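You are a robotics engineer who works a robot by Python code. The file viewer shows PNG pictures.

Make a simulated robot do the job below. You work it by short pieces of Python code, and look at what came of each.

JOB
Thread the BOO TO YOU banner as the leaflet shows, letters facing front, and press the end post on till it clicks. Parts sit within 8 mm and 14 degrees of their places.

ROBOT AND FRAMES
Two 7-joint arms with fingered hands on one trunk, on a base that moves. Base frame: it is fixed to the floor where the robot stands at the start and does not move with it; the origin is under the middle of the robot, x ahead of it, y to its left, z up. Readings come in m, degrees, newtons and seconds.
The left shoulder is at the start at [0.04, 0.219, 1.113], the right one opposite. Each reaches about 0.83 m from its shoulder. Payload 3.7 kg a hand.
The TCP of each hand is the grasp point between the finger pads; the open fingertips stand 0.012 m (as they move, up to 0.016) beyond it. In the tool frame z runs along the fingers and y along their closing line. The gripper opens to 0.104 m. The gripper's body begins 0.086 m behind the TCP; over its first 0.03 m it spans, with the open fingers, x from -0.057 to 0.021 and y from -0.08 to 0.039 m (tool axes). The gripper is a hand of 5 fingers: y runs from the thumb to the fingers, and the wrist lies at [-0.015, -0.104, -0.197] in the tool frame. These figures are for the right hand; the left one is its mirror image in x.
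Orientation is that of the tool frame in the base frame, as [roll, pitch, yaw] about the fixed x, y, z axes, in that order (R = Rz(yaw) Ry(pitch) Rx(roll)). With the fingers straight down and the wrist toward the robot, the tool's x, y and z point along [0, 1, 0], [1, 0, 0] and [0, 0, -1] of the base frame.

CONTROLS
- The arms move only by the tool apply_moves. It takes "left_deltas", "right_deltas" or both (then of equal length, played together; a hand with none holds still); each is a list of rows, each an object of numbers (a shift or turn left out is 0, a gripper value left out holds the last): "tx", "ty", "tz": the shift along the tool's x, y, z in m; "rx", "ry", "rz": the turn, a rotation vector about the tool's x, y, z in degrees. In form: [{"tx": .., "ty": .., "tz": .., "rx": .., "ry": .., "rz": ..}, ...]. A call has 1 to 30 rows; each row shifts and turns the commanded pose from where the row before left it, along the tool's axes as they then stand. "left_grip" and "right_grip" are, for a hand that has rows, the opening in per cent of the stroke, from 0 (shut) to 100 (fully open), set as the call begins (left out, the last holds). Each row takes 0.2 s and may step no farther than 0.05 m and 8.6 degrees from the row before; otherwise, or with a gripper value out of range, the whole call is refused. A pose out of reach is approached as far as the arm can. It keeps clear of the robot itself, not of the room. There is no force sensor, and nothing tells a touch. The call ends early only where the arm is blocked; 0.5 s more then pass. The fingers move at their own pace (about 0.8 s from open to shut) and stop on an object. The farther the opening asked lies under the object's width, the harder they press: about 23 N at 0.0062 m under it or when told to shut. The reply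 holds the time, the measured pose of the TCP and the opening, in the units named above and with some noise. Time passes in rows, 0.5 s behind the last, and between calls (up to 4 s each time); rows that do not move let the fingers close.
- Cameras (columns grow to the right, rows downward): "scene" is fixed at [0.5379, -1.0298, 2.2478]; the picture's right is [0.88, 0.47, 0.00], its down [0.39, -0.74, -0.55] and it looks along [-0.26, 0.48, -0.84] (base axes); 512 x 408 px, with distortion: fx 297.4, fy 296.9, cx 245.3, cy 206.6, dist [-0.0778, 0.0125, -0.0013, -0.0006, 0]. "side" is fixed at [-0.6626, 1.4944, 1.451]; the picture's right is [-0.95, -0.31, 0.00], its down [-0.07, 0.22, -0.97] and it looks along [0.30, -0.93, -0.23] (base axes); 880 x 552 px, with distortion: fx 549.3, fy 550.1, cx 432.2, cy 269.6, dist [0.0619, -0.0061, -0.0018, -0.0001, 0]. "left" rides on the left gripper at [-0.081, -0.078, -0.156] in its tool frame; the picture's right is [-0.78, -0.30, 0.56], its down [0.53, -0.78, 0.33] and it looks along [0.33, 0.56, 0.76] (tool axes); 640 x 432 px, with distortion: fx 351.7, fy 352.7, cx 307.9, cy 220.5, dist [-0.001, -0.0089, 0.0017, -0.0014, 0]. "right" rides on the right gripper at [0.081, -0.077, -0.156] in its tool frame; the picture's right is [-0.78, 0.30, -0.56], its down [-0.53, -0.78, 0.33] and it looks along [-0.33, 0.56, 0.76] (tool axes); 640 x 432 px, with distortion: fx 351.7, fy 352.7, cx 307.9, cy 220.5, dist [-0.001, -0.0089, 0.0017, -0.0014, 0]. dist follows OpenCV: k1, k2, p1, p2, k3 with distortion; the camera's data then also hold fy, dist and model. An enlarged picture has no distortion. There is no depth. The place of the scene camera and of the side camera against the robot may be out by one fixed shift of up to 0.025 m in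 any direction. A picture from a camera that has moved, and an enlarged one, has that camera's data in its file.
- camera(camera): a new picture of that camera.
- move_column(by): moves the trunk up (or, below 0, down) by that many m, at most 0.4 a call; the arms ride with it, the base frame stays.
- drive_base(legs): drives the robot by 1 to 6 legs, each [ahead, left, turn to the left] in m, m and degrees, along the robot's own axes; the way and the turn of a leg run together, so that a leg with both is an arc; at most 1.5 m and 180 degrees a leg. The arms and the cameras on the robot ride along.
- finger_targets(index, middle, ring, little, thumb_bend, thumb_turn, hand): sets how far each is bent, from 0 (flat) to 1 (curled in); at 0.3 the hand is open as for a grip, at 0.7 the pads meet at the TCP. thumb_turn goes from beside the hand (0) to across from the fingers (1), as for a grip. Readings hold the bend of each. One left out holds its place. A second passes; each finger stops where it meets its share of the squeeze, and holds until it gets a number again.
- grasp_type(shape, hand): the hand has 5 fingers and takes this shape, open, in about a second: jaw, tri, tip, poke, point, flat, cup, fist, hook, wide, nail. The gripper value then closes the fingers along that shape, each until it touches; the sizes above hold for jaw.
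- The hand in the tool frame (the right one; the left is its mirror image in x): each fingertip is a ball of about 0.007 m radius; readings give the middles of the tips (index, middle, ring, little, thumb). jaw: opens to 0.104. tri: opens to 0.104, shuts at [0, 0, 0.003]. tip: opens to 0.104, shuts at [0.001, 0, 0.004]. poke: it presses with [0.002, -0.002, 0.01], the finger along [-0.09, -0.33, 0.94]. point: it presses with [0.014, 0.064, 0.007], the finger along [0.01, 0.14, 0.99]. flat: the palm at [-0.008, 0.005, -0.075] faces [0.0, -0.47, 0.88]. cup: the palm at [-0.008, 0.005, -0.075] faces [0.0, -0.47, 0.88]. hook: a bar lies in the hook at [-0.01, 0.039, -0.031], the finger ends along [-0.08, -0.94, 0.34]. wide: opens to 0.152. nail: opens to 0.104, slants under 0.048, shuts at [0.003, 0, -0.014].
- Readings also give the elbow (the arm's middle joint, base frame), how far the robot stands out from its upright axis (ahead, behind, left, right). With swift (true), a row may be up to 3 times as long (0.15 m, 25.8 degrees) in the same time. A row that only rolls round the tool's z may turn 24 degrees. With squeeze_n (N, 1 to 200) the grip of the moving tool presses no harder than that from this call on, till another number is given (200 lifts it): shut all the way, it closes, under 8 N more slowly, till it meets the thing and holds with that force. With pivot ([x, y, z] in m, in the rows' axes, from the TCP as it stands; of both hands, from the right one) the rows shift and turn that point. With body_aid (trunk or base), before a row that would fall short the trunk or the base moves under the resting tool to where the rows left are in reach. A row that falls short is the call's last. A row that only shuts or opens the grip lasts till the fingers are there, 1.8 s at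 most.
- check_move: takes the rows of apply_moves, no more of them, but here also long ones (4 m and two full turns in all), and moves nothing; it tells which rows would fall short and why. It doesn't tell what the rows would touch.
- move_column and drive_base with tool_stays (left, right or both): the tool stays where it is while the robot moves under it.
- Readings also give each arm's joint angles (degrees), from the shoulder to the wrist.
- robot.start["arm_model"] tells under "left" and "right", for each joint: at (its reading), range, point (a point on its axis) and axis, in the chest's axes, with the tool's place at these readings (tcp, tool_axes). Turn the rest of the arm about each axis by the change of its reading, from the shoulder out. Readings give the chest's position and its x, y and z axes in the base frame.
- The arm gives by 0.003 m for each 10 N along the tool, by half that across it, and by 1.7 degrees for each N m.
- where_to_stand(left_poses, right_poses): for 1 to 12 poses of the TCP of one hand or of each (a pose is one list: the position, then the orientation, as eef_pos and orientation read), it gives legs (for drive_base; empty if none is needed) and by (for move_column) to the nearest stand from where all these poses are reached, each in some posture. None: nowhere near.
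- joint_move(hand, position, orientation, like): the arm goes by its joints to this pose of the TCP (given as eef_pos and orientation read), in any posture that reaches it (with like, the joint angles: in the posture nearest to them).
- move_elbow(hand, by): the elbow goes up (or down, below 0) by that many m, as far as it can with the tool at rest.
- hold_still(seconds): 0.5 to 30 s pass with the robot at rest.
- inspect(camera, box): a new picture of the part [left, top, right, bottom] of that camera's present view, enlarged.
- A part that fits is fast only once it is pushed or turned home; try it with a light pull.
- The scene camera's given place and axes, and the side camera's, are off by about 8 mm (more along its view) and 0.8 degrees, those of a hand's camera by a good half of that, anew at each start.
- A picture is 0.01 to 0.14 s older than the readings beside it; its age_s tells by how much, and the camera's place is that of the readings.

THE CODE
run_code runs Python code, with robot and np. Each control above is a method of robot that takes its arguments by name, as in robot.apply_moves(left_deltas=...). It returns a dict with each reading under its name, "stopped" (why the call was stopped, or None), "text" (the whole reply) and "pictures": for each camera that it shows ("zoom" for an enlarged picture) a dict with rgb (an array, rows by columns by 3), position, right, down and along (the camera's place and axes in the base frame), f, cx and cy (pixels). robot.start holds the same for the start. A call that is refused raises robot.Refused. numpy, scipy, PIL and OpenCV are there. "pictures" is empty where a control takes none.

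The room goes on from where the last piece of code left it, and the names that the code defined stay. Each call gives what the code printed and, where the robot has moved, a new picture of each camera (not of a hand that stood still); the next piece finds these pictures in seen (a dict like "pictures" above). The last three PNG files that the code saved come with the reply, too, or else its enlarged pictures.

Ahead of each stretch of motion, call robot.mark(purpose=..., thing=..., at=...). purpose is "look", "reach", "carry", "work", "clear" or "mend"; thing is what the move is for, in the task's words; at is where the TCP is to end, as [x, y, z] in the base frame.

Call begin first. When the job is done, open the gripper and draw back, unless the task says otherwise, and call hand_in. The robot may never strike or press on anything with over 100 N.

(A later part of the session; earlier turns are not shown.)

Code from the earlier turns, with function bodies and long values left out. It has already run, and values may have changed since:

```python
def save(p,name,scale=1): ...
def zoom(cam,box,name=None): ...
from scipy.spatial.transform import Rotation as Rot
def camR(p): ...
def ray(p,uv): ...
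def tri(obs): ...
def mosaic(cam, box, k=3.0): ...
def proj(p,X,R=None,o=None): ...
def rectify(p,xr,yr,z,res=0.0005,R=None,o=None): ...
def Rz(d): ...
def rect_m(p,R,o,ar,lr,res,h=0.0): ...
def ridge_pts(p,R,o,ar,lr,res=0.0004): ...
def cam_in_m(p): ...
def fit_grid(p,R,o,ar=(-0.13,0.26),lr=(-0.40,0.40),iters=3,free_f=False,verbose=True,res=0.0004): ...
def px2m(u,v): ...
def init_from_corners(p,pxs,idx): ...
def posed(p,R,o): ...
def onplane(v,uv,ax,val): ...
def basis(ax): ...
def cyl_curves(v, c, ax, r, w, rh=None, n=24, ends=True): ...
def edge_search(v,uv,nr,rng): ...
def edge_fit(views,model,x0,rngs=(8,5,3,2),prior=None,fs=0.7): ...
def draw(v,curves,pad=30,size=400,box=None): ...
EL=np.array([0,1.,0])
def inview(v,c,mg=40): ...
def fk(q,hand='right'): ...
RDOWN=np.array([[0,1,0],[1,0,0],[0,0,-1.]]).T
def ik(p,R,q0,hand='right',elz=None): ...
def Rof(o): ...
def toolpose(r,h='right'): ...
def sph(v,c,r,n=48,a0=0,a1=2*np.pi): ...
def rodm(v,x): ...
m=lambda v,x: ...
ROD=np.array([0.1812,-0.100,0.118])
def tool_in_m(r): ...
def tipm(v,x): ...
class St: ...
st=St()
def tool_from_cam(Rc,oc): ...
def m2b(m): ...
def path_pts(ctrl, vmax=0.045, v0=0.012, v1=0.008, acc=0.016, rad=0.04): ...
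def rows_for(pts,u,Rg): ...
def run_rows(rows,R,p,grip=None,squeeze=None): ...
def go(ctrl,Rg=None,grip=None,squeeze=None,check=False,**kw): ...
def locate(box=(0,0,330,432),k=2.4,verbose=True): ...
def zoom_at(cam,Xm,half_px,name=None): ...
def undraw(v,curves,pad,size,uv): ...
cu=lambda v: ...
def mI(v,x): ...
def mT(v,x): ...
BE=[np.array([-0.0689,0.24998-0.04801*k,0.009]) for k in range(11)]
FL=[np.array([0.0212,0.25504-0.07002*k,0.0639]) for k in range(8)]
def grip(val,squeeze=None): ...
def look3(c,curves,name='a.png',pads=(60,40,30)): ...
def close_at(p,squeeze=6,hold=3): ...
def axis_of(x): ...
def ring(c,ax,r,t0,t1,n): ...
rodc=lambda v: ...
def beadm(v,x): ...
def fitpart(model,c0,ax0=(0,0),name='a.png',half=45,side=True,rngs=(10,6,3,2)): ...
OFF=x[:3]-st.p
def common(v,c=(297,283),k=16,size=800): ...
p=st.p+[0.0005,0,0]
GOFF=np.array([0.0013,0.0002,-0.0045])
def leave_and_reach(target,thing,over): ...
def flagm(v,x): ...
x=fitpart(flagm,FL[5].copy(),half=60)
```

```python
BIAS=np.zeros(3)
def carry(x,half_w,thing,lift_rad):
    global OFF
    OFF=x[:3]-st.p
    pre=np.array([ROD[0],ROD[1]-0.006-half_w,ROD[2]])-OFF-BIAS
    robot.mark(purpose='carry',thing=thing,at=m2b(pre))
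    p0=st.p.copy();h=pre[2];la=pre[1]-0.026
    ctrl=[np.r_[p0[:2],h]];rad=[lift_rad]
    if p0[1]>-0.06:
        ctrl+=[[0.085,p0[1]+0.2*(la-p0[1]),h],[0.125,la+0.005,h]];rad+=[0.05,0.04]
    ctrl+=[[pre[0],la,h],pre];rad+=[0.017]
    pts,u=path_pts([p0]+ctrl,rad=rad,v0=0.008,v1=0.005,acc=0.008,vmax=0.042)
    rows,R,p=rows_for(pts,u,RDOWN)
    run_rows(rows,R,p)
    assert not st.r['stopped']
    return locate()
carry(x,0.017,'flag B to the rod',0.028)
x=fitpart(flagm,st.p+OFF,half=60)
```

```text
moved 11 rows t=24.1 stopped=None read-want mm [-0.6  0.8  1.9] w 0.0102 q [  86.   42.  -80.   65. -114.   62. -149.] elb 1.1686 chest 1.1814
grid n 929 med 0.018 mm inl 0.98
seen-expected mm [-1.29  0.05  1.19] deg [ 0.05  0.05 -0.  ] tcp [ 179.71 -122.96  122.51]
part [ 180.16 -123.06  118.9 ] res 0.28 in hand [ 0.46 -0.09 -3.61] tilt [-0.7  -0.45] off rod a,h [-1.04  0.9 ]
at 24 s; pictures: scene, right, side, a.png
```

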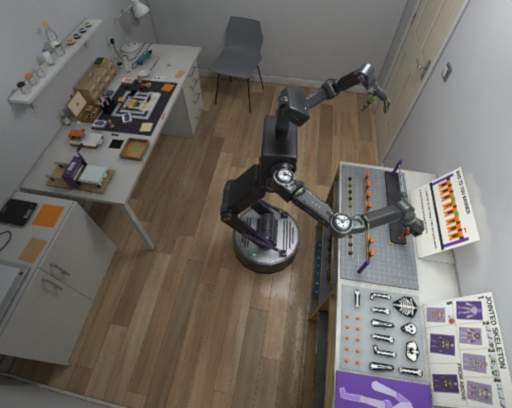

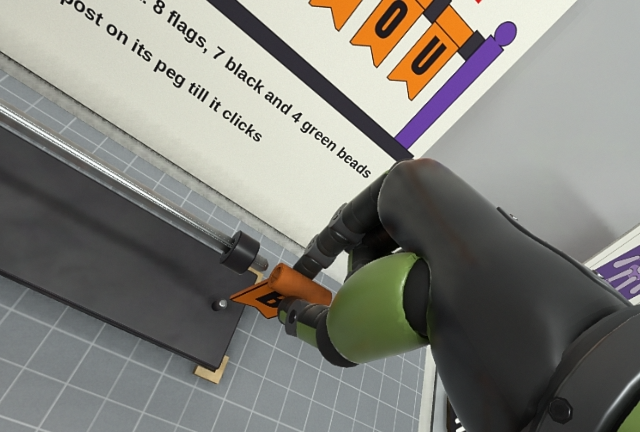

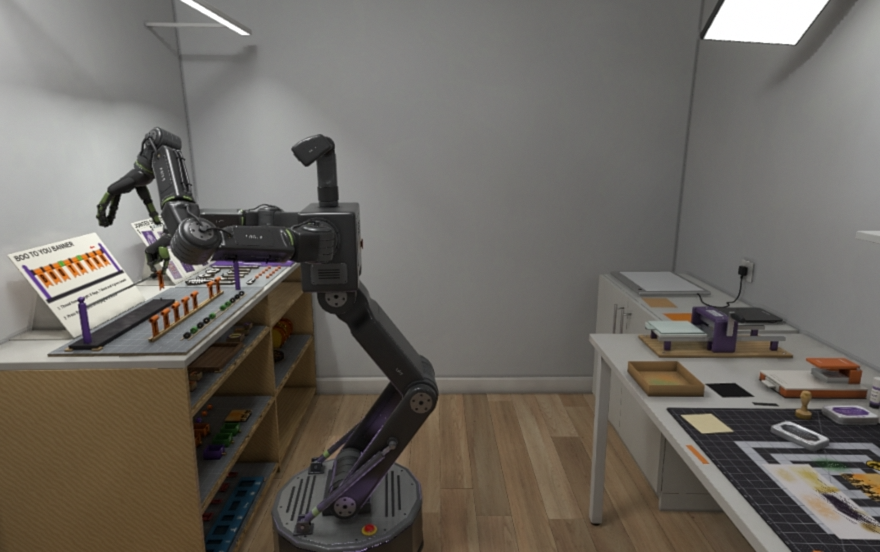

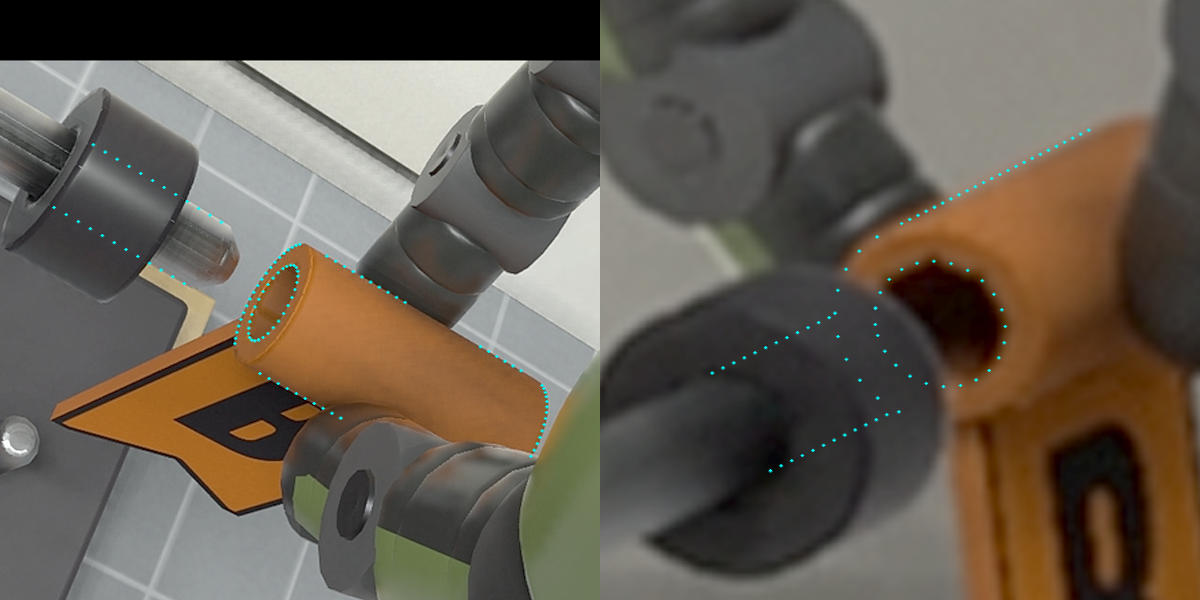

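```python
def lineup(x,half_w,gap=0.0015,extra=(0,0,0)):
    global OFF
    OFF=x[:3]-st.p;ax=axis_of(x)
    Rc=Rot.align_vectors([EL],[ax])[0].as_matrix() if np.degrees(np.arccos(ax[1]))>1.2 else np.eye(3)
    face=Rc@(OFF+ax*half_w)
    tgt=np.array([ROD[0],ROD[1]-gap,ROD[2]])-face+np.array(extra)
    d=tgt-st.p;print('lineup',np.round(d*1000,2),'turn %.1f'%np.degrees(Rot.from_matrix(Rc).magnitude()))
    pts=[st.p+d*[0.9,0.45,0.9],tgt]
    run_rows(*rows_for(pts,[0.8,1],Rc@st.R));OFF=Rc@OFF
    return locate()
robot.mark(purpose='work',thing='thread flag B',at=m2b(np.array([ROD[0],-0.073,ROD[2]])-OFF))
lineup(x,0.017);x=fitpart(flagm,st.p+OFF,half=60)
```

```text
lineup [ 1.24  4.56 -0.77] turn 0.0
moved 2 rows t=24.8 stopped=None read-want mm [ 1.2  2.7 -1.4] w 0.0102 q [  86.   42.  -80.   64. -114.   62. -149.] elb 1.1691 chest 1.1814
grid n 892 med 0.019 mm inl 0.98
seen-expected mm [ 0.81  0.69 -1.35] deg [0.02 0.01 0.02] tcp [ 181.76 -117.71  120.39]
part [ 182.17 -117.85  116.87] res 0.30 in hand [ 0.41 -0.14 -3.53] tilt [-0.58 -0.68] off rod a,h [ 0.97 -1.13]
at 25 s; pictures: scene, right, side, a.png
```

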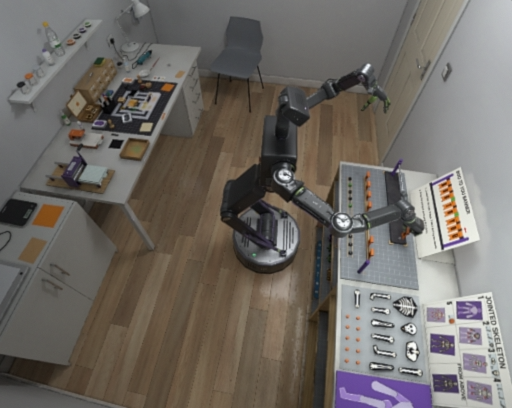

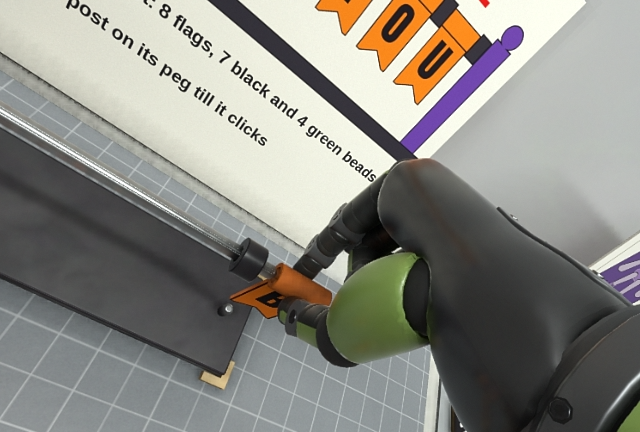

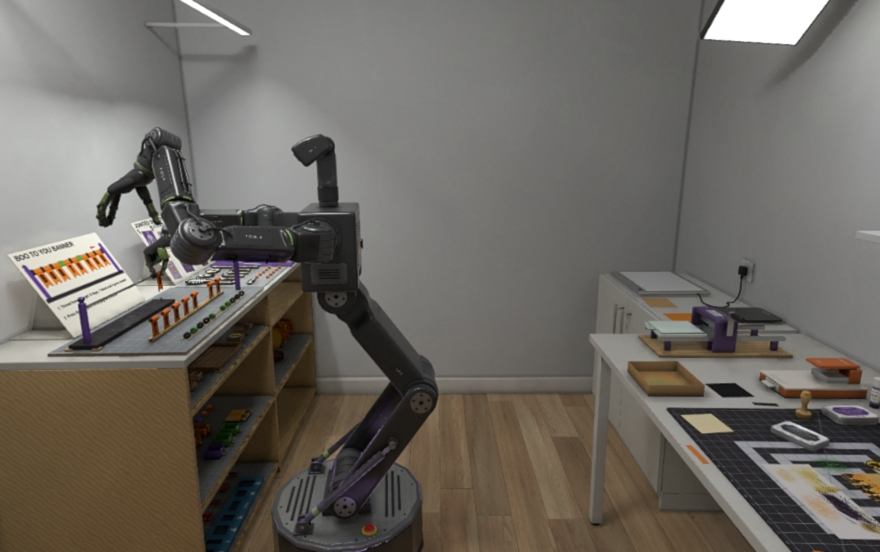

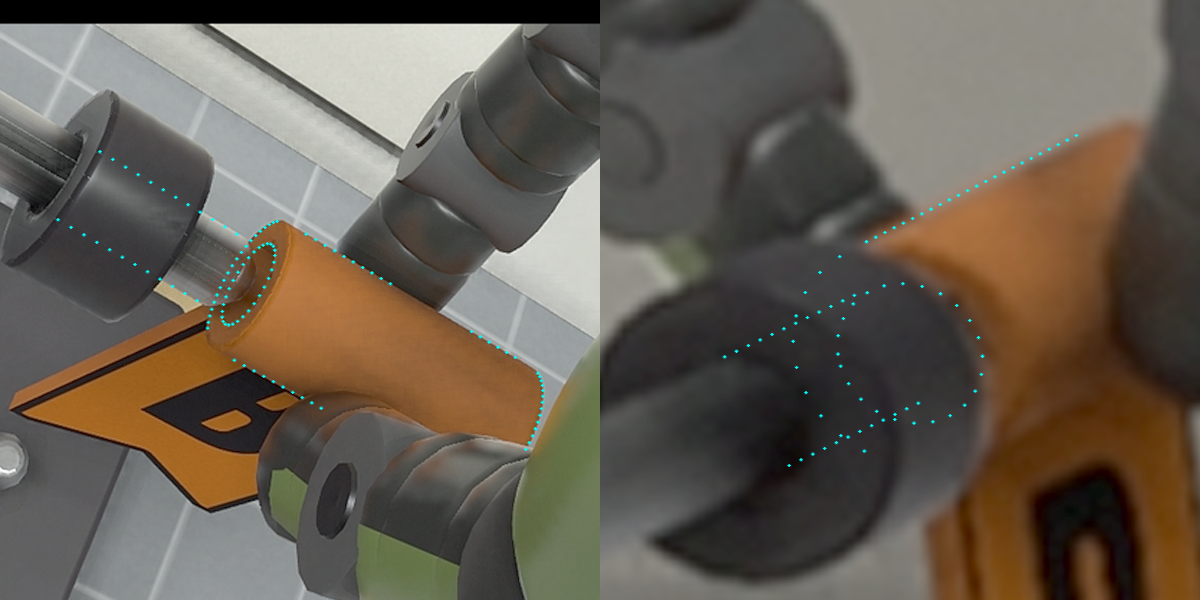

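```python
V=locate()
c=robot.camera(camera='right');print(c['text'])
print(st.r['text'])
```

```text
grid n 890 med 0.019 mm inl 0.98
seen-expected mm [0.02 0.02 0.02] deg [-0.01  0.01 -0.  ] tcp [ 181.78 -117.69  120.41]
taken
time_s: 24.8
left_eef_pos: [0.5338, 0.3756, 1.2498]
left_orientation: [-179.9, 0.0, 112.9]
left_width: 0.1036
left_shape: jaw
left_bend: [0.3, 0.3, 0.3, 0.3, 0.3, 0.97]
left_fingertips: [[-0.0061, 0.0584, 0.0025], [0.0117, 0.0584, 0.0041], [0.0286, 0.0599, -0.0002], [0.0424, 0.0569, -0.0185], [0.0003, -0.0588, 0.0023]]
left_joint angles: [97.4, 40.4, -45.5, 94.9, 67.9, -114.2, 40.9]
left_elbow: [0.2687, 0.4579, 1.2325]
right_eef_pos: [0.9122, -0.0635, 0.9894]
right_orientation: [180.0, -0.1, 107.8]
right_width: 0.0102
right_shape: tip
right_bend: [0.66, 1.0, 1.0, 1.0, 0.66, 1.0]
right_fingertips: [[0.0009, 0.0121, 0.0038], [-0.0074, -0.0021, -0.0588], [-0.0256, -0.0038, -0.0664], [-0.037, -0.006, -0.0704], [0.0001, -0.0139, 0.002]]
right_joint angles: [85.8, 41.5, -80.5, 64.2, -114.1, 61.9, -148.7]
right_elbow: [0.5954, -0.3063, 1.1691]
right joints allow a turn about the tool's z of: [70.0, -10.0]
trunk travel left (down, up): [-0.42, 0.051]
robot x, y, heading: [0.1645, -0.036, 22.9]
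stands out: [0.72, 0.329, 0.493, 0.481]
chest position: [0.1676, -0.0345, 1.1814]
chest axes: [[0.921, 0.3896, -0.0031], [-0.3896, 0.921, 0.0001], [0.0029, 0.0011, 1.0]]
at 25 s; pictures: 205_zoom.png, 206_zoom.png, 207_zoom.png
```

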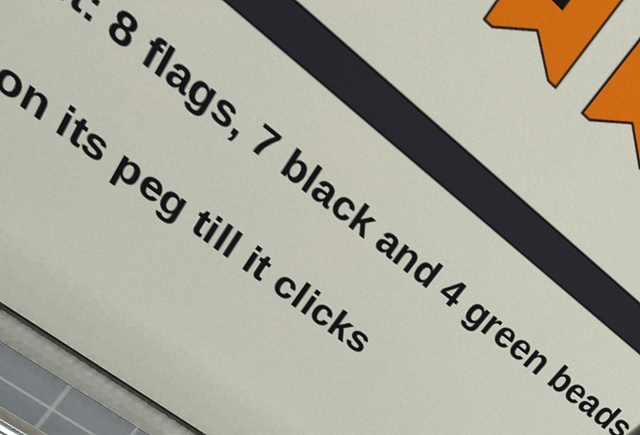

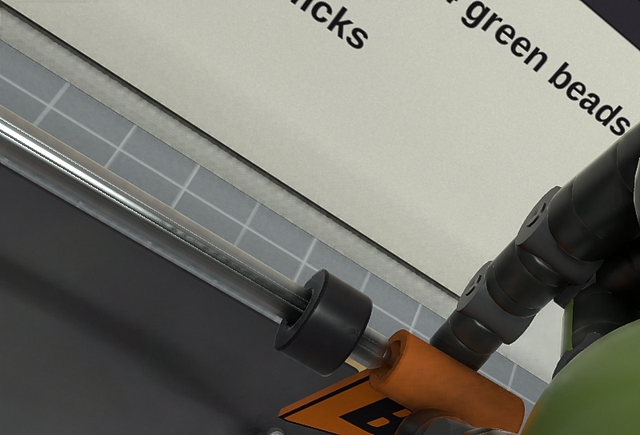

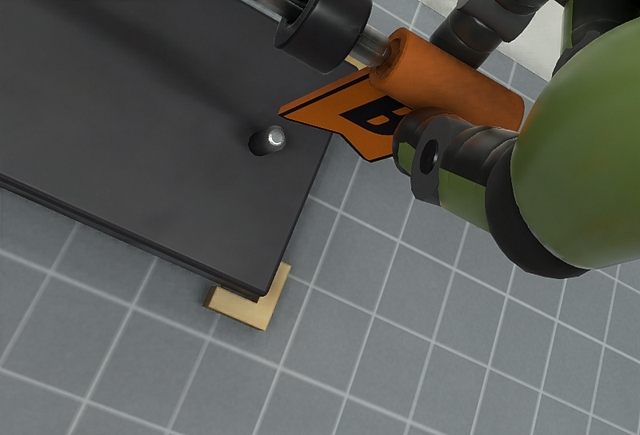

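```python
OFF=np.array([0.00044,-0.0001,-0.00357]);ax=np.array([-0.011,1,-0.009])
def face_err(half_w): 
    f=st.p+OFF+ax*half_w;e=f-ROD;print('face off rod (a,l,h) mm',np.round(e*1000,2));return e
e=face_err(0.017)
run_rows(*rows_for([st.p-e*[1,0,1]],[1],None));V=locate();e=face_err(0.017)
save(common(zoom_at('right',st.p+OFF+[0,0.012,0],40),c=(280,275),k=12),'a.png')
```

```text
face off rod (a,l,h) mm [ 0.84 -0.79 -1.31]
moved 1 rows t=25.6 stopped=None read-want mm [ 0.2  0.7 -1.7] w 0.0102 q [  86.   42.  -80.   65. -114.   62. -148.] elb 1.1668 chest 1.1814
grid n 914 med 0.019 mm inl 0.98
seen-expected mm [-0.62 -0.01 -0.24] deg [-0.01 -0.04 -0.01] tcp [ 180.33 -117.7   121.49]
face off rod (a,l,h) mm [-0.62 -0.8  -0.24]
at 26 s; pictures: scene, side, a.png
```

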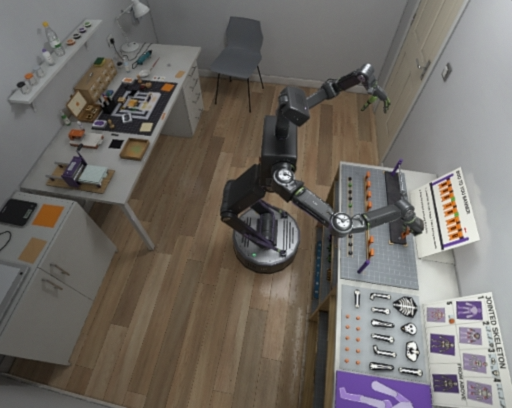

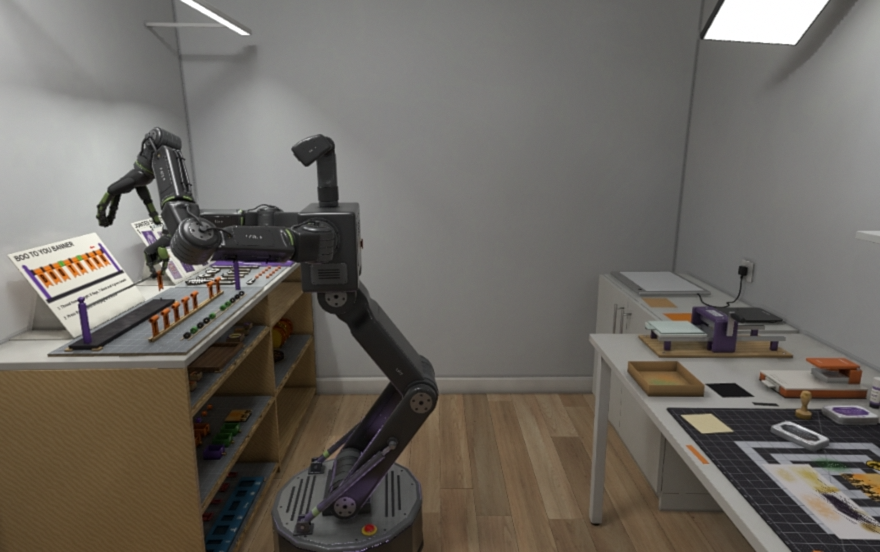

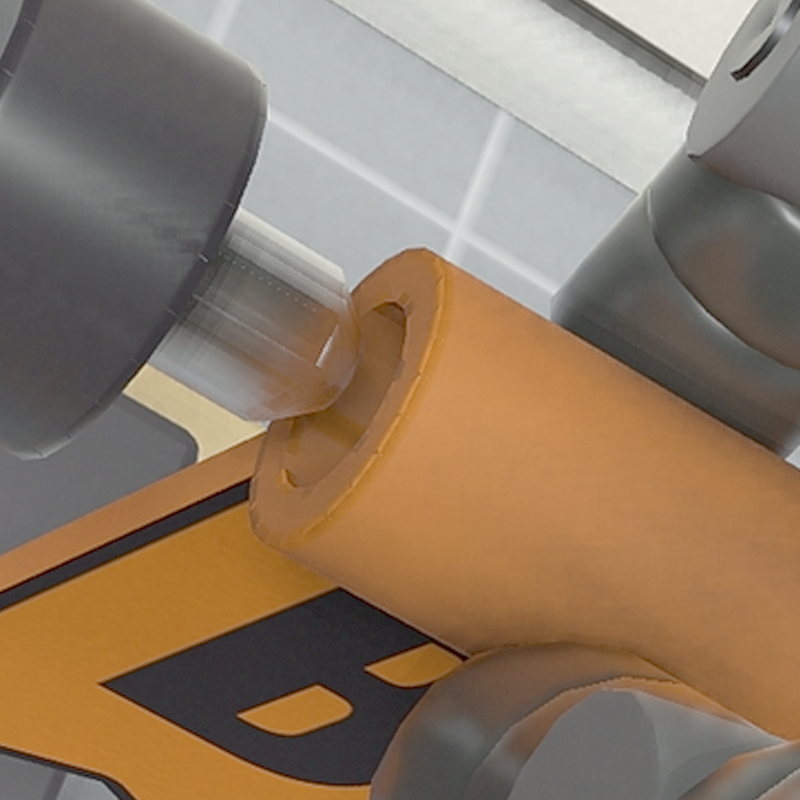

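```python
vprev=zoom_at('right',st.p+OFF+[0,0.004,0],60)
p=st.p+[0.0003,0,0.0001]
run_rows(*rows_for([p+[0,d,0] for d in(0.0015,0.0035,0.006,0.009)],[.25,.5,.75,1],None));V=locate();e=face_err(0.017)
x=fitpart(flagm,st.p+OFF,half=60,side=False,name='b.png')
A=common(vprev,k=10);B=common(st.views[0],k=10);save(np.hstack([B,np.stack([A[...,1],B[...,1],B[...,1]],-1)]),'a.png')
```

```text
moved 4 rows t=26.8 stopped=None read-want mm [ 1.2 -0.6 -0.2] w 0.0101 q [  86.   41.  -81.   64. -115.   62. -148.] elb 1.1681 chest 1.1814
grid n 883 med 0.017 mm inl 0.96
seen-expected mm [ 1.21 -0.5   0.51] deg [ 0.01 -0.    0.  ] tcp [ 181.84 -109.2   122.1 ]
face off rod (a,l,h) mm [0.9  7.7  0.38]
part [ 184.09 -112.11  115.  ] res 0.33 in hand [ 2.24 -2.91 -7.1 ] tilt [  8.63 -19.24] off rod a,h [ 2.89 -3.  ]
at 27 s; pictures: scene, right, side, b.png, a.png
```

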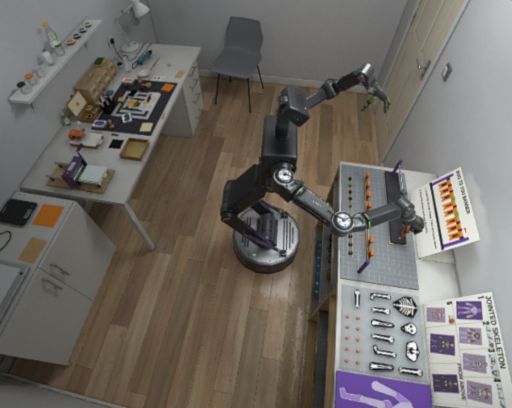

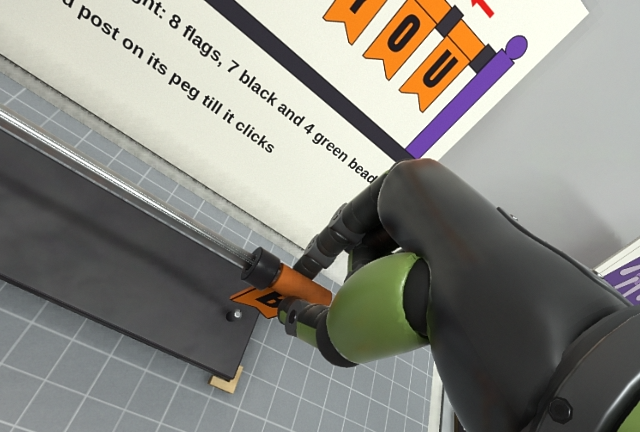

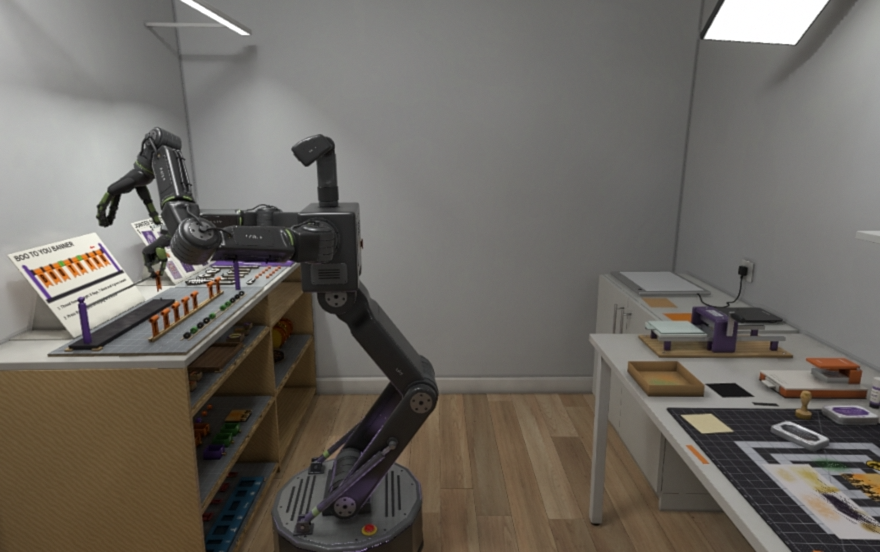

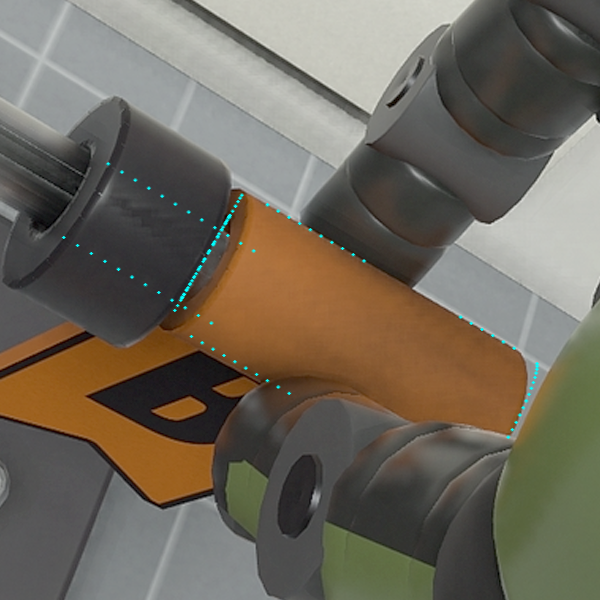

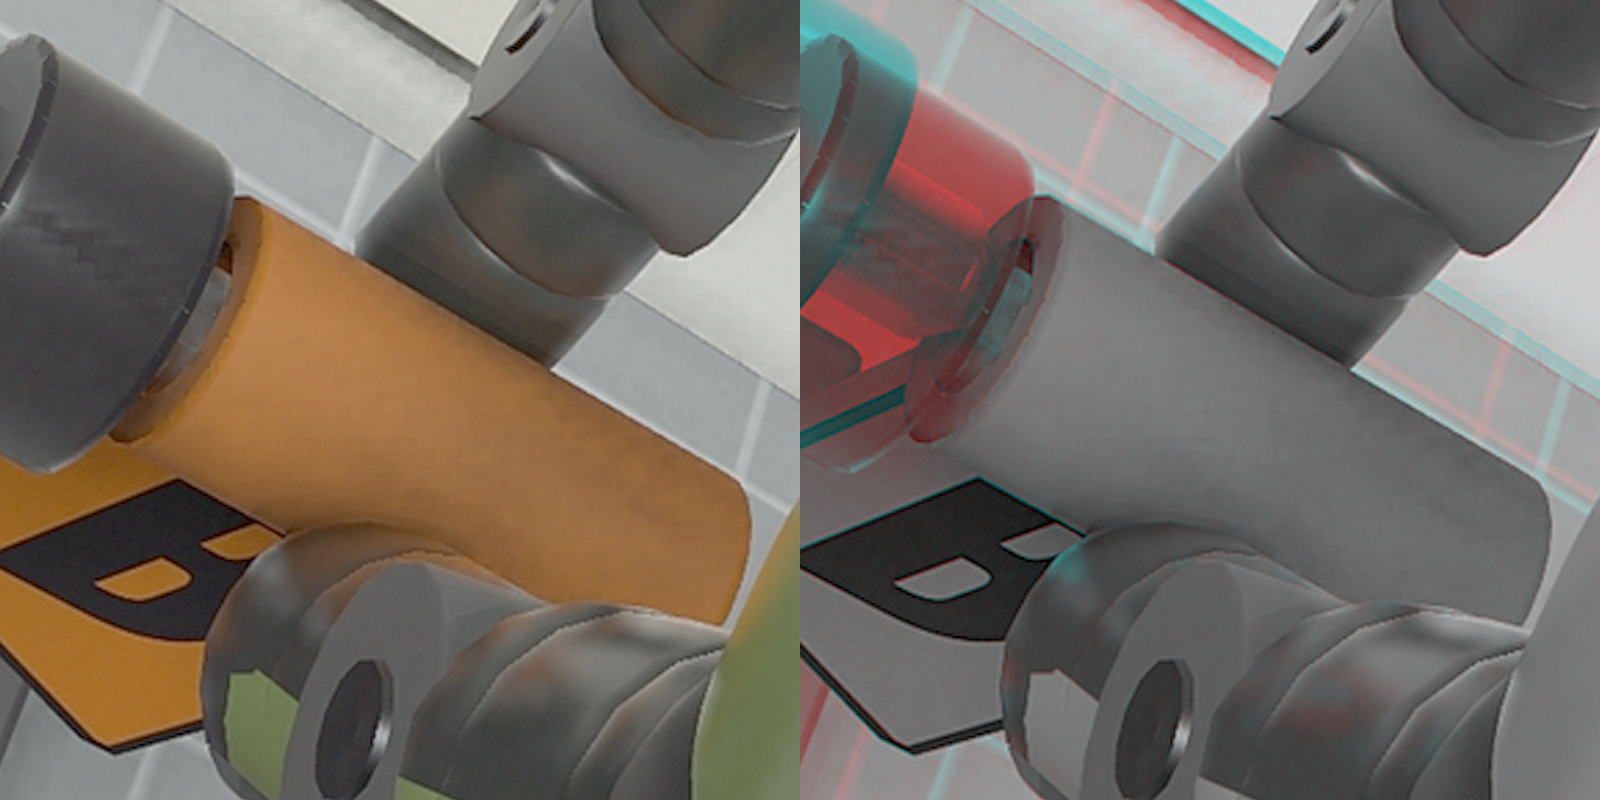

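```python
p=st.p+[-0.0006,0,-0.0002];p[1]=-0.073-OFF[1]
run_rows(*rows_for([np.array([p[0],st.p[1]+(p[1]-st.p[1])*u,p[2]]) for u in(0.1,0.26,0.47,0.7,0.89,1)],np.linspace(1/6,1,6),None));V=locate();e=face_err(0.017)
v=zoom_at('right',st.p+OFF+[0,0.004,0],60)
A=common(vprev,k=8);B=common(v,k=8);save(np.hstack([B,np.stack([A[...,1],B[...,1],B[...,1]],-1)]),'a.png')
```

```text
moved 6 rows t=28.2 stopped=None read-want mm [-0.1  1.5  0.3] w 0.0101 q [  86.   38.  -81.   66. -117.   64. -143.] elb 1.1686 chest 1.1814
grid n 787 med 0.014 mm inl 0.98
seen-expected mm [ 0.05 -0.24 -0.36] deg [-0.08  0.01  0.02] tcp [181.29 -73.14 121.54]
face off rod (a,l,h) mm [ 0.34 43.76 -0.19]
at 28 s; pictures: scene, right, side, a.png
```

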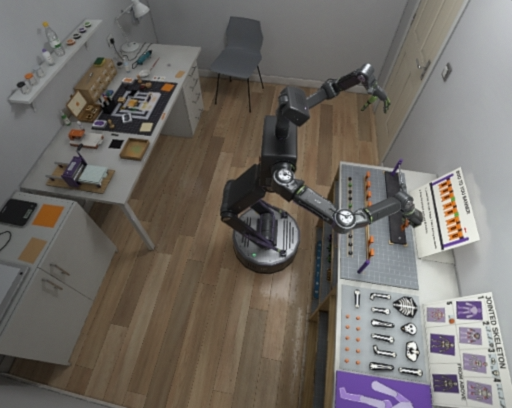

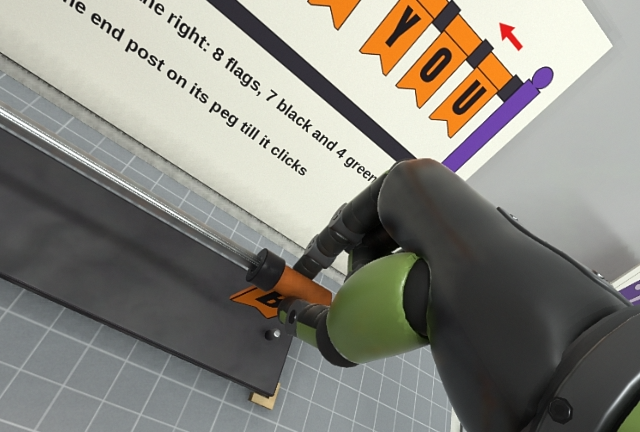

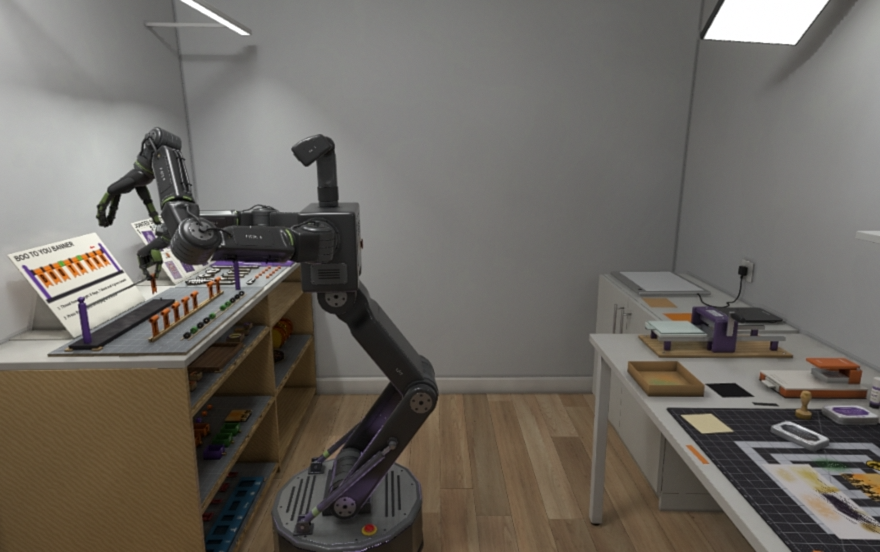

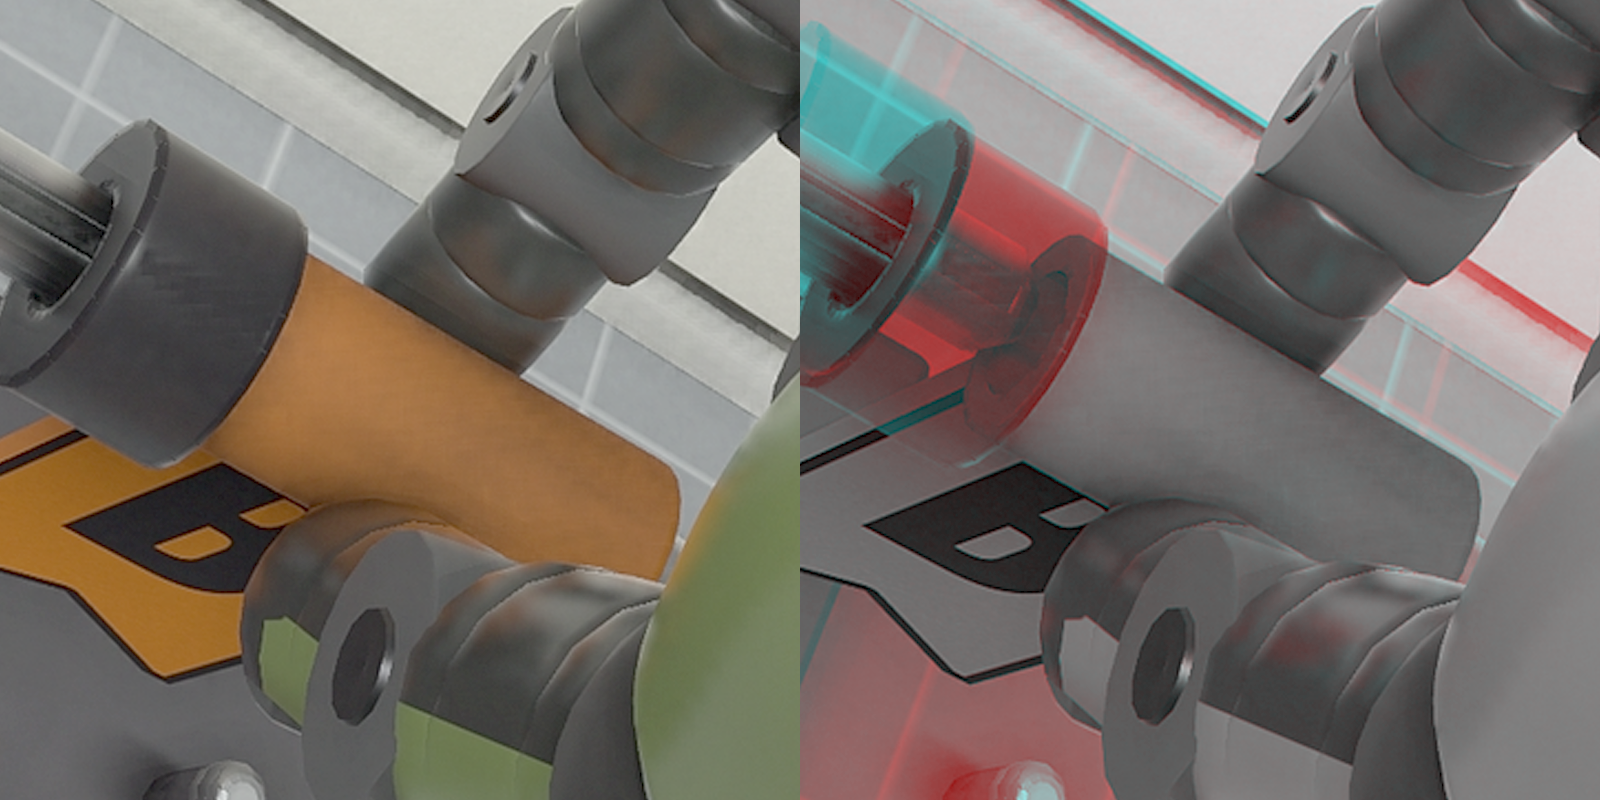

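```python
# keep the commanded position as its own chain; the arm's error is then a bias per region plus scatter
st.c=st.p-np.array([0.0003,0,-0.0001]);st.B={'rod':[st.p-st.c],'pick':[]}
def send(cpts,grip=None,squeeze=None,pre=0,post=0):
    rows=[dict(tx=0.0)]*pre;c=st.c.copy()
    for q in cpts:
        d=np.asarray(q)-c;rows.append(dict(tx=float(d[1]),ty=float(d[0]),tz=float(-d[2])));c=np.array(q,float)
    rows+=[dict(tx=0.0)]*post;kw={}
    if grip is not None: kw['right_grip']=grip
    if squeeze is not None: kw['squeeze_n']=squeeze
    r=robot.apply_moves(right_deltas=rows,**kw);st.r=r;st.p=st.p+c-st.c;st.c=c
    print('%d rows t=%.1f'%(len(rows),r['time_s']),'stopped',r['stopped'],'w',r['right_width'],'q',np.round(r['right_joint angles']).astype(int),'elb',r['right_elbow'][2])
    assert not r['stopped'],r['text']
    return r
def loc(region=None):
    V=locate(verbose=False);b=st.p-st.c
    if region: st.B[region].append(b)
    print('  tcp',np.round(st.p*1000,1),'bias',np.round(b*1000,2),'ori',np.round(np.degrees(Rot.from_matrix(st.R@RDOWN.T).as_rotvec()),2));return V
def rodbias(): return np.mean(st.B['rod'][-12:],0)
def reach(part,thing,dz,over,hover):
    target=part+[-0.0004,0,dz]
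    robot.mark(purpose='reach',thing=thing,at=m2b(target))
    b=np.mean(st.B['pick'][-4:],0) if st.B['pick'] else rodbias()
    t=target+[0,0,hover]-b;c0=st.c.copy()
    ctrl=[c0,np.r_[c0[:2],0.160],np.r_[t[:2],over],t];rad=[0.014,0.05]
    if t[1]>0.0:   # stay clear of the threaded parts on a long slant
        ctrl.insert(2,np.array([0.10,c0[1]+0.25*(t[1]-c0[1]),0.156]));rad=[0.014,0.04,0.05]
    pts,u=path_pts(ctrl,rad=rad,v0=0.012,v1=0.005,acc=0.012)
    send(pts,grip=32,pre=2);loc('pick');st.target=target
def pinch(squeeze=6):
    b=0.6*(st.p-st.c)+0.4*np.mean(st.B['pick'][-4:],0)
    send([st.target-b],grip=0,squeeze=squeeze,post=3);loc('pick')
reach(BE[8],'black bead 2',0.0055,0.135,0.0015)
x=fitpart(beadm,BE[8].copy())
```

```text
15 rows t=33.1 stopped None w 0.0317 q [  70   77  -89  127 -140   60 -111] elb 1.1525
  tcp [ -69.7 -132.7   15.9] bias [-0.07  1.39 -0.21] ori [ 0.11 -0.    0.01]
part [ -69.02 -134.18    9.41] res 0.59 in hand [ 0.65 -1.47 -6.48] tilt [-0.3   0.94] off rod a,h [-250.22 -108.59]
at 33 s; pictures: scene, right, side, a.png
```

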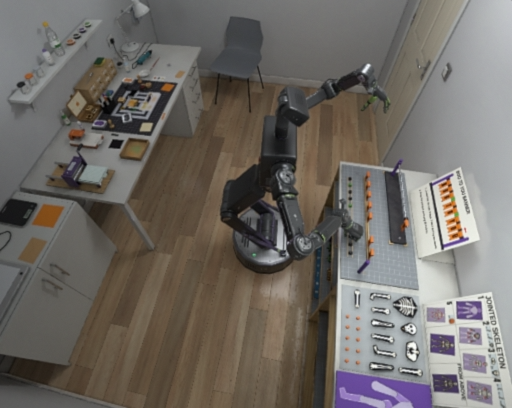

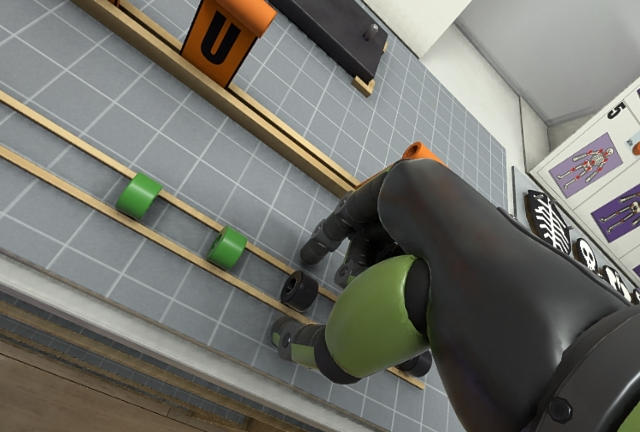

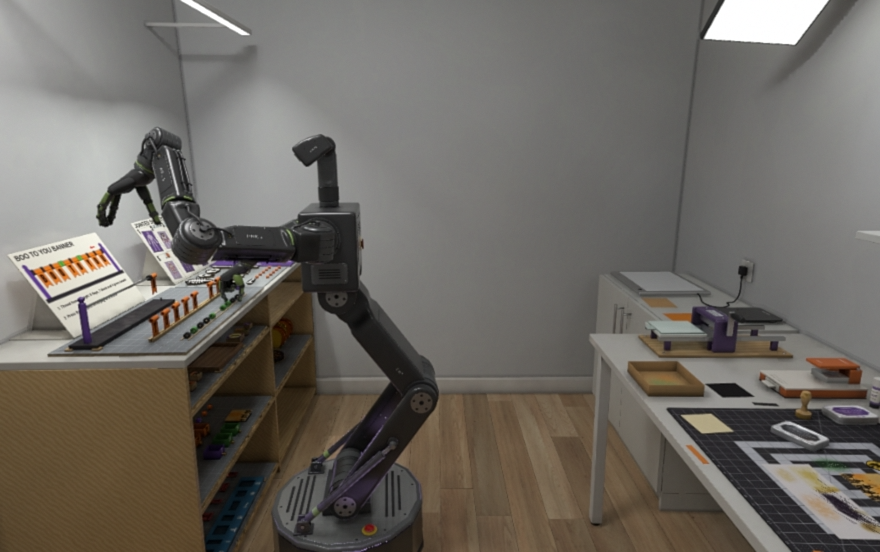

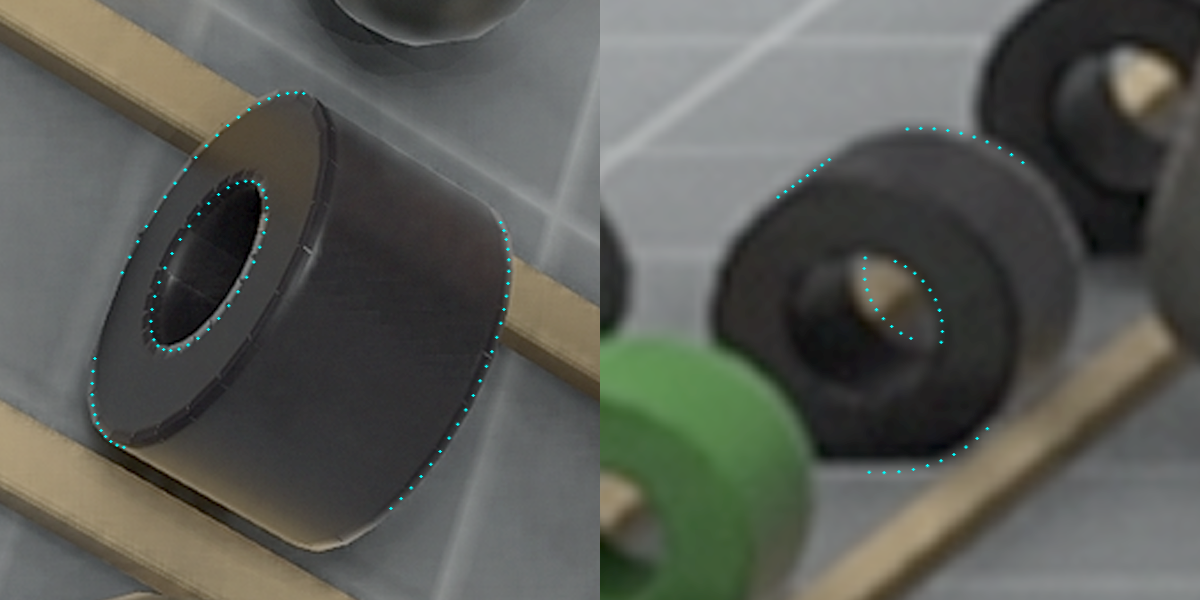

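```python
def carry2(x,half_w,thing,lift_rad):
    global OFF
    OFF=x[:3]-st.p
    pre=np.array([ROD[0],ROD[1]-0.006-half_w,ROD[2]])-OFF
    robot.mark(purpose='carry',thing=thing,at=m2b(pre))
    pre=pre-rodbias();p0=st.c.copy();h=pre[2];la=pre[1]-0.020
    ctrl=[p0,np.r_[p0[:2],h]];rad=[lift_rad]
    if p0[1]>-0.06:
        ctrl+=[[0.085,p0[1]+0.2*(la-p0[1]),h],[0.125,la+0.003,h]];rad+=[0.05,0.04]
    ctrl+=[[pre[0],la,h],pre];rad+=[0.016]
    pts,u=path_pts(ctrl,rad=rad,v0=0.009,v1=0.005,acc=0.009,vmax=0.044)
    send(pts);return loc('rod')
pinch();x=fitpart(beadm,BE[8]+[0,0,0.0005],name='b.png')
assert 0.010<st.r['right_width']<0.02
carry2(x,0.006,'black bead 2 to the rod',0.05);x=fitpart(beadm,st.p+OFF)
```

```text
4 rows t=34.4 stopped None w 0.0142 q [  70   78  -89  126 -140   60 -111] elb 1.1526
  tcp [ -69.2 -134.4   14.9] bias [0.06 1.11 0.21] ori [ 0.09 -0.02 -0.01]
part [ -70.35 -133.8    10.3 ] res 0.50 in hand [-1.17  0.58 -4.62] tilt [-0.77 -0.08] off rod a,h [-251.55 -107.7 ]
13 rows t=37.5 stopped None w 0.0132 q [  86   41  -81   64 -114   62 -148] elb 1.1698
  tcp [ 183.3 -111.   122.2] bias [ 1.24  1.61 -0.55] ori [0.07 0.06 0.02]
part [ 182.07 -110.65  116.97] res 0.43 in hand [-1.24  0.32 -5.19] tilt [-1.53  3.34] off rod a,h [ 0.87 -1.03]
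at 37 s; pictures: scene, right, side, b.png, a.png
```

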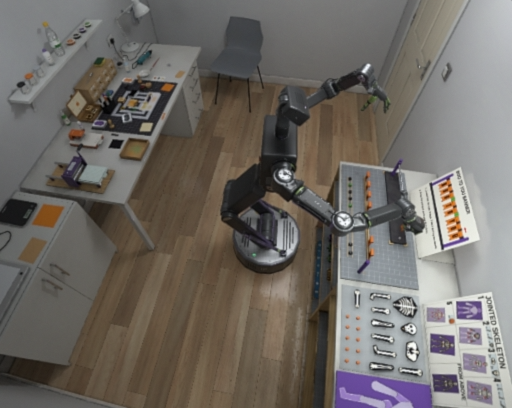

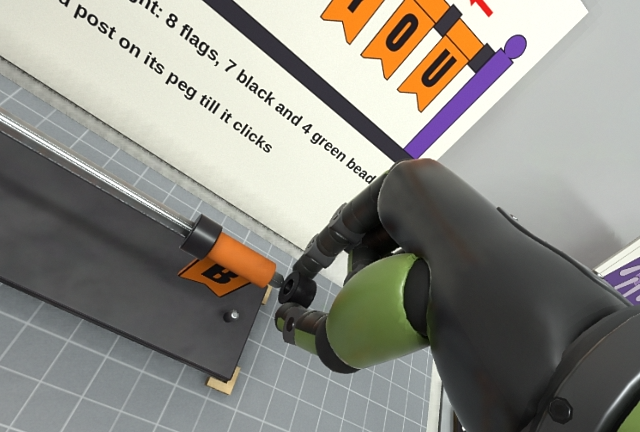

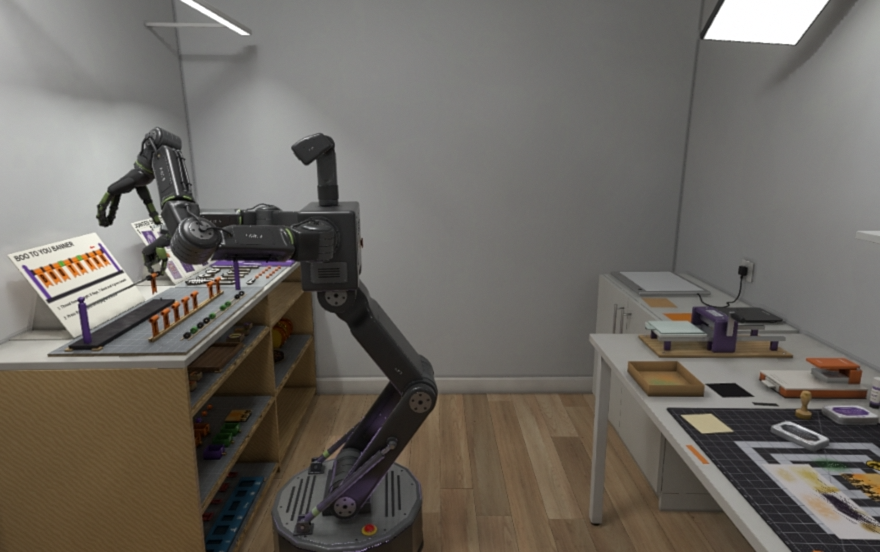

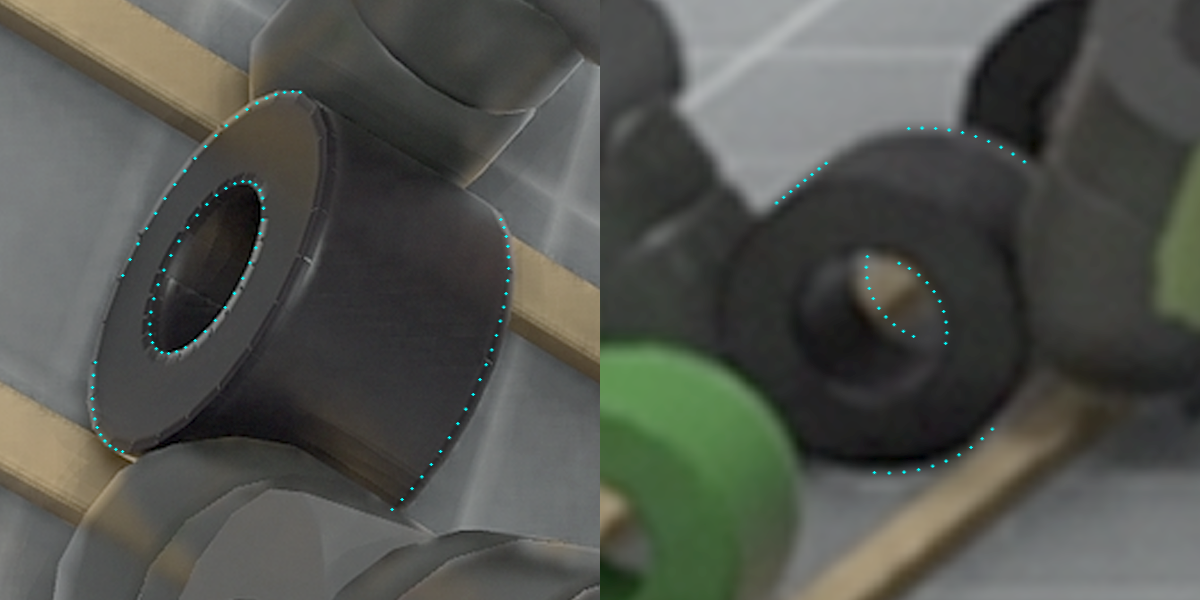

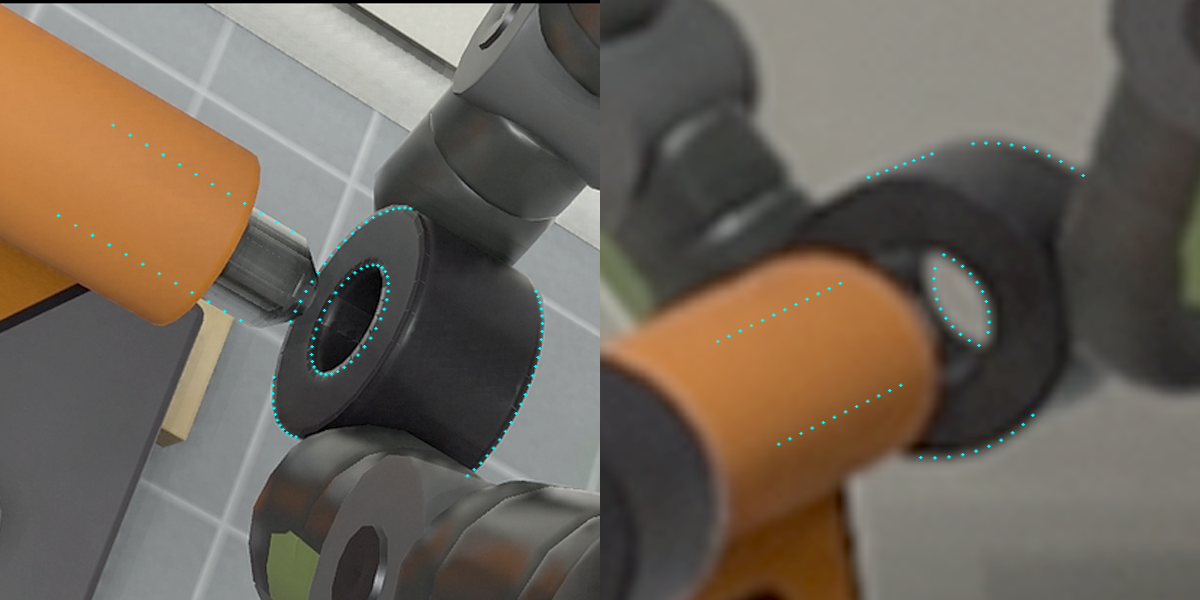

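```python
def enter(x,half_w,thing,depth=0.005):
    global OFF,VPREV
    OFF=x[:3]-st.p;ax=axis_of(x);VPREV=st.views[0]
    robot.mark(purpose='work',thing=thing,at=m2b(np.array([ROD[0],-0.090+half_w,ROD[2]])-OFF))
    b=0.55*(st.p-st.c)+0.45*rodbias()
    face=OFF+ax*half_w*[0.7,1,0.7]
    t=ROD-face-b;l0=st.c[1];l1=t[1]-0.0015;l2=t[1]+depth
    print('  correction',np.round((t-st.c)*1000,2))
    ls=[l0+0.5*max(l1-l0,0),max(l1,l0)]+list(max(l1,l0)+(l2-max(l1,l0))*np.array([0.3,0.63,1]))
    send([[t[0],l,t[2]] for l in ls]);loc('rod')
def shift_check(name='a.png',k=9,c=(297,283)):
    v=zoom_at('right',st.p+OFF+[0,0.004,0],60);A=common(VPREV,c=c,k=k,size=700);B=common(v,c=c,k=k,size=700)
    save(np.hstack([B,np.stack([A[...,1],B[...,1],B[...,1]],-1)]),name)
def slide(half_w,right_face=-0.090):
    b=0.5*(st.p-st.c)+0.5*rodbias()
    t=np.array([ROD[0],right_face+half_w,ROD[2]])-OFF-b
    L=t[1]-st.c[1];us=(0.1,0.26,0.47,0.7,0.89,1) if L>0.025 else (0.2,0.5,0.8,1)
    send([[t[0],st.c[1]+L*u,t[2]] for u in us]);loc('rod')
enter(x,0.006,'thread black bead 2');shift_check()
```

```text
correction [-0.55  5.02  0.68]
5 rows t=38.7 stopped None w 0.0105 q [  86   40  -81   65 -115   62 -146] elb 1.1702
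  tcp [ 182.1 -100.9  123.3] bias [ 0.55  1.63 -0.11] ori [0.02 0.04 0.  ]
at 39 s; pictures: scene, right, side, a.png
```

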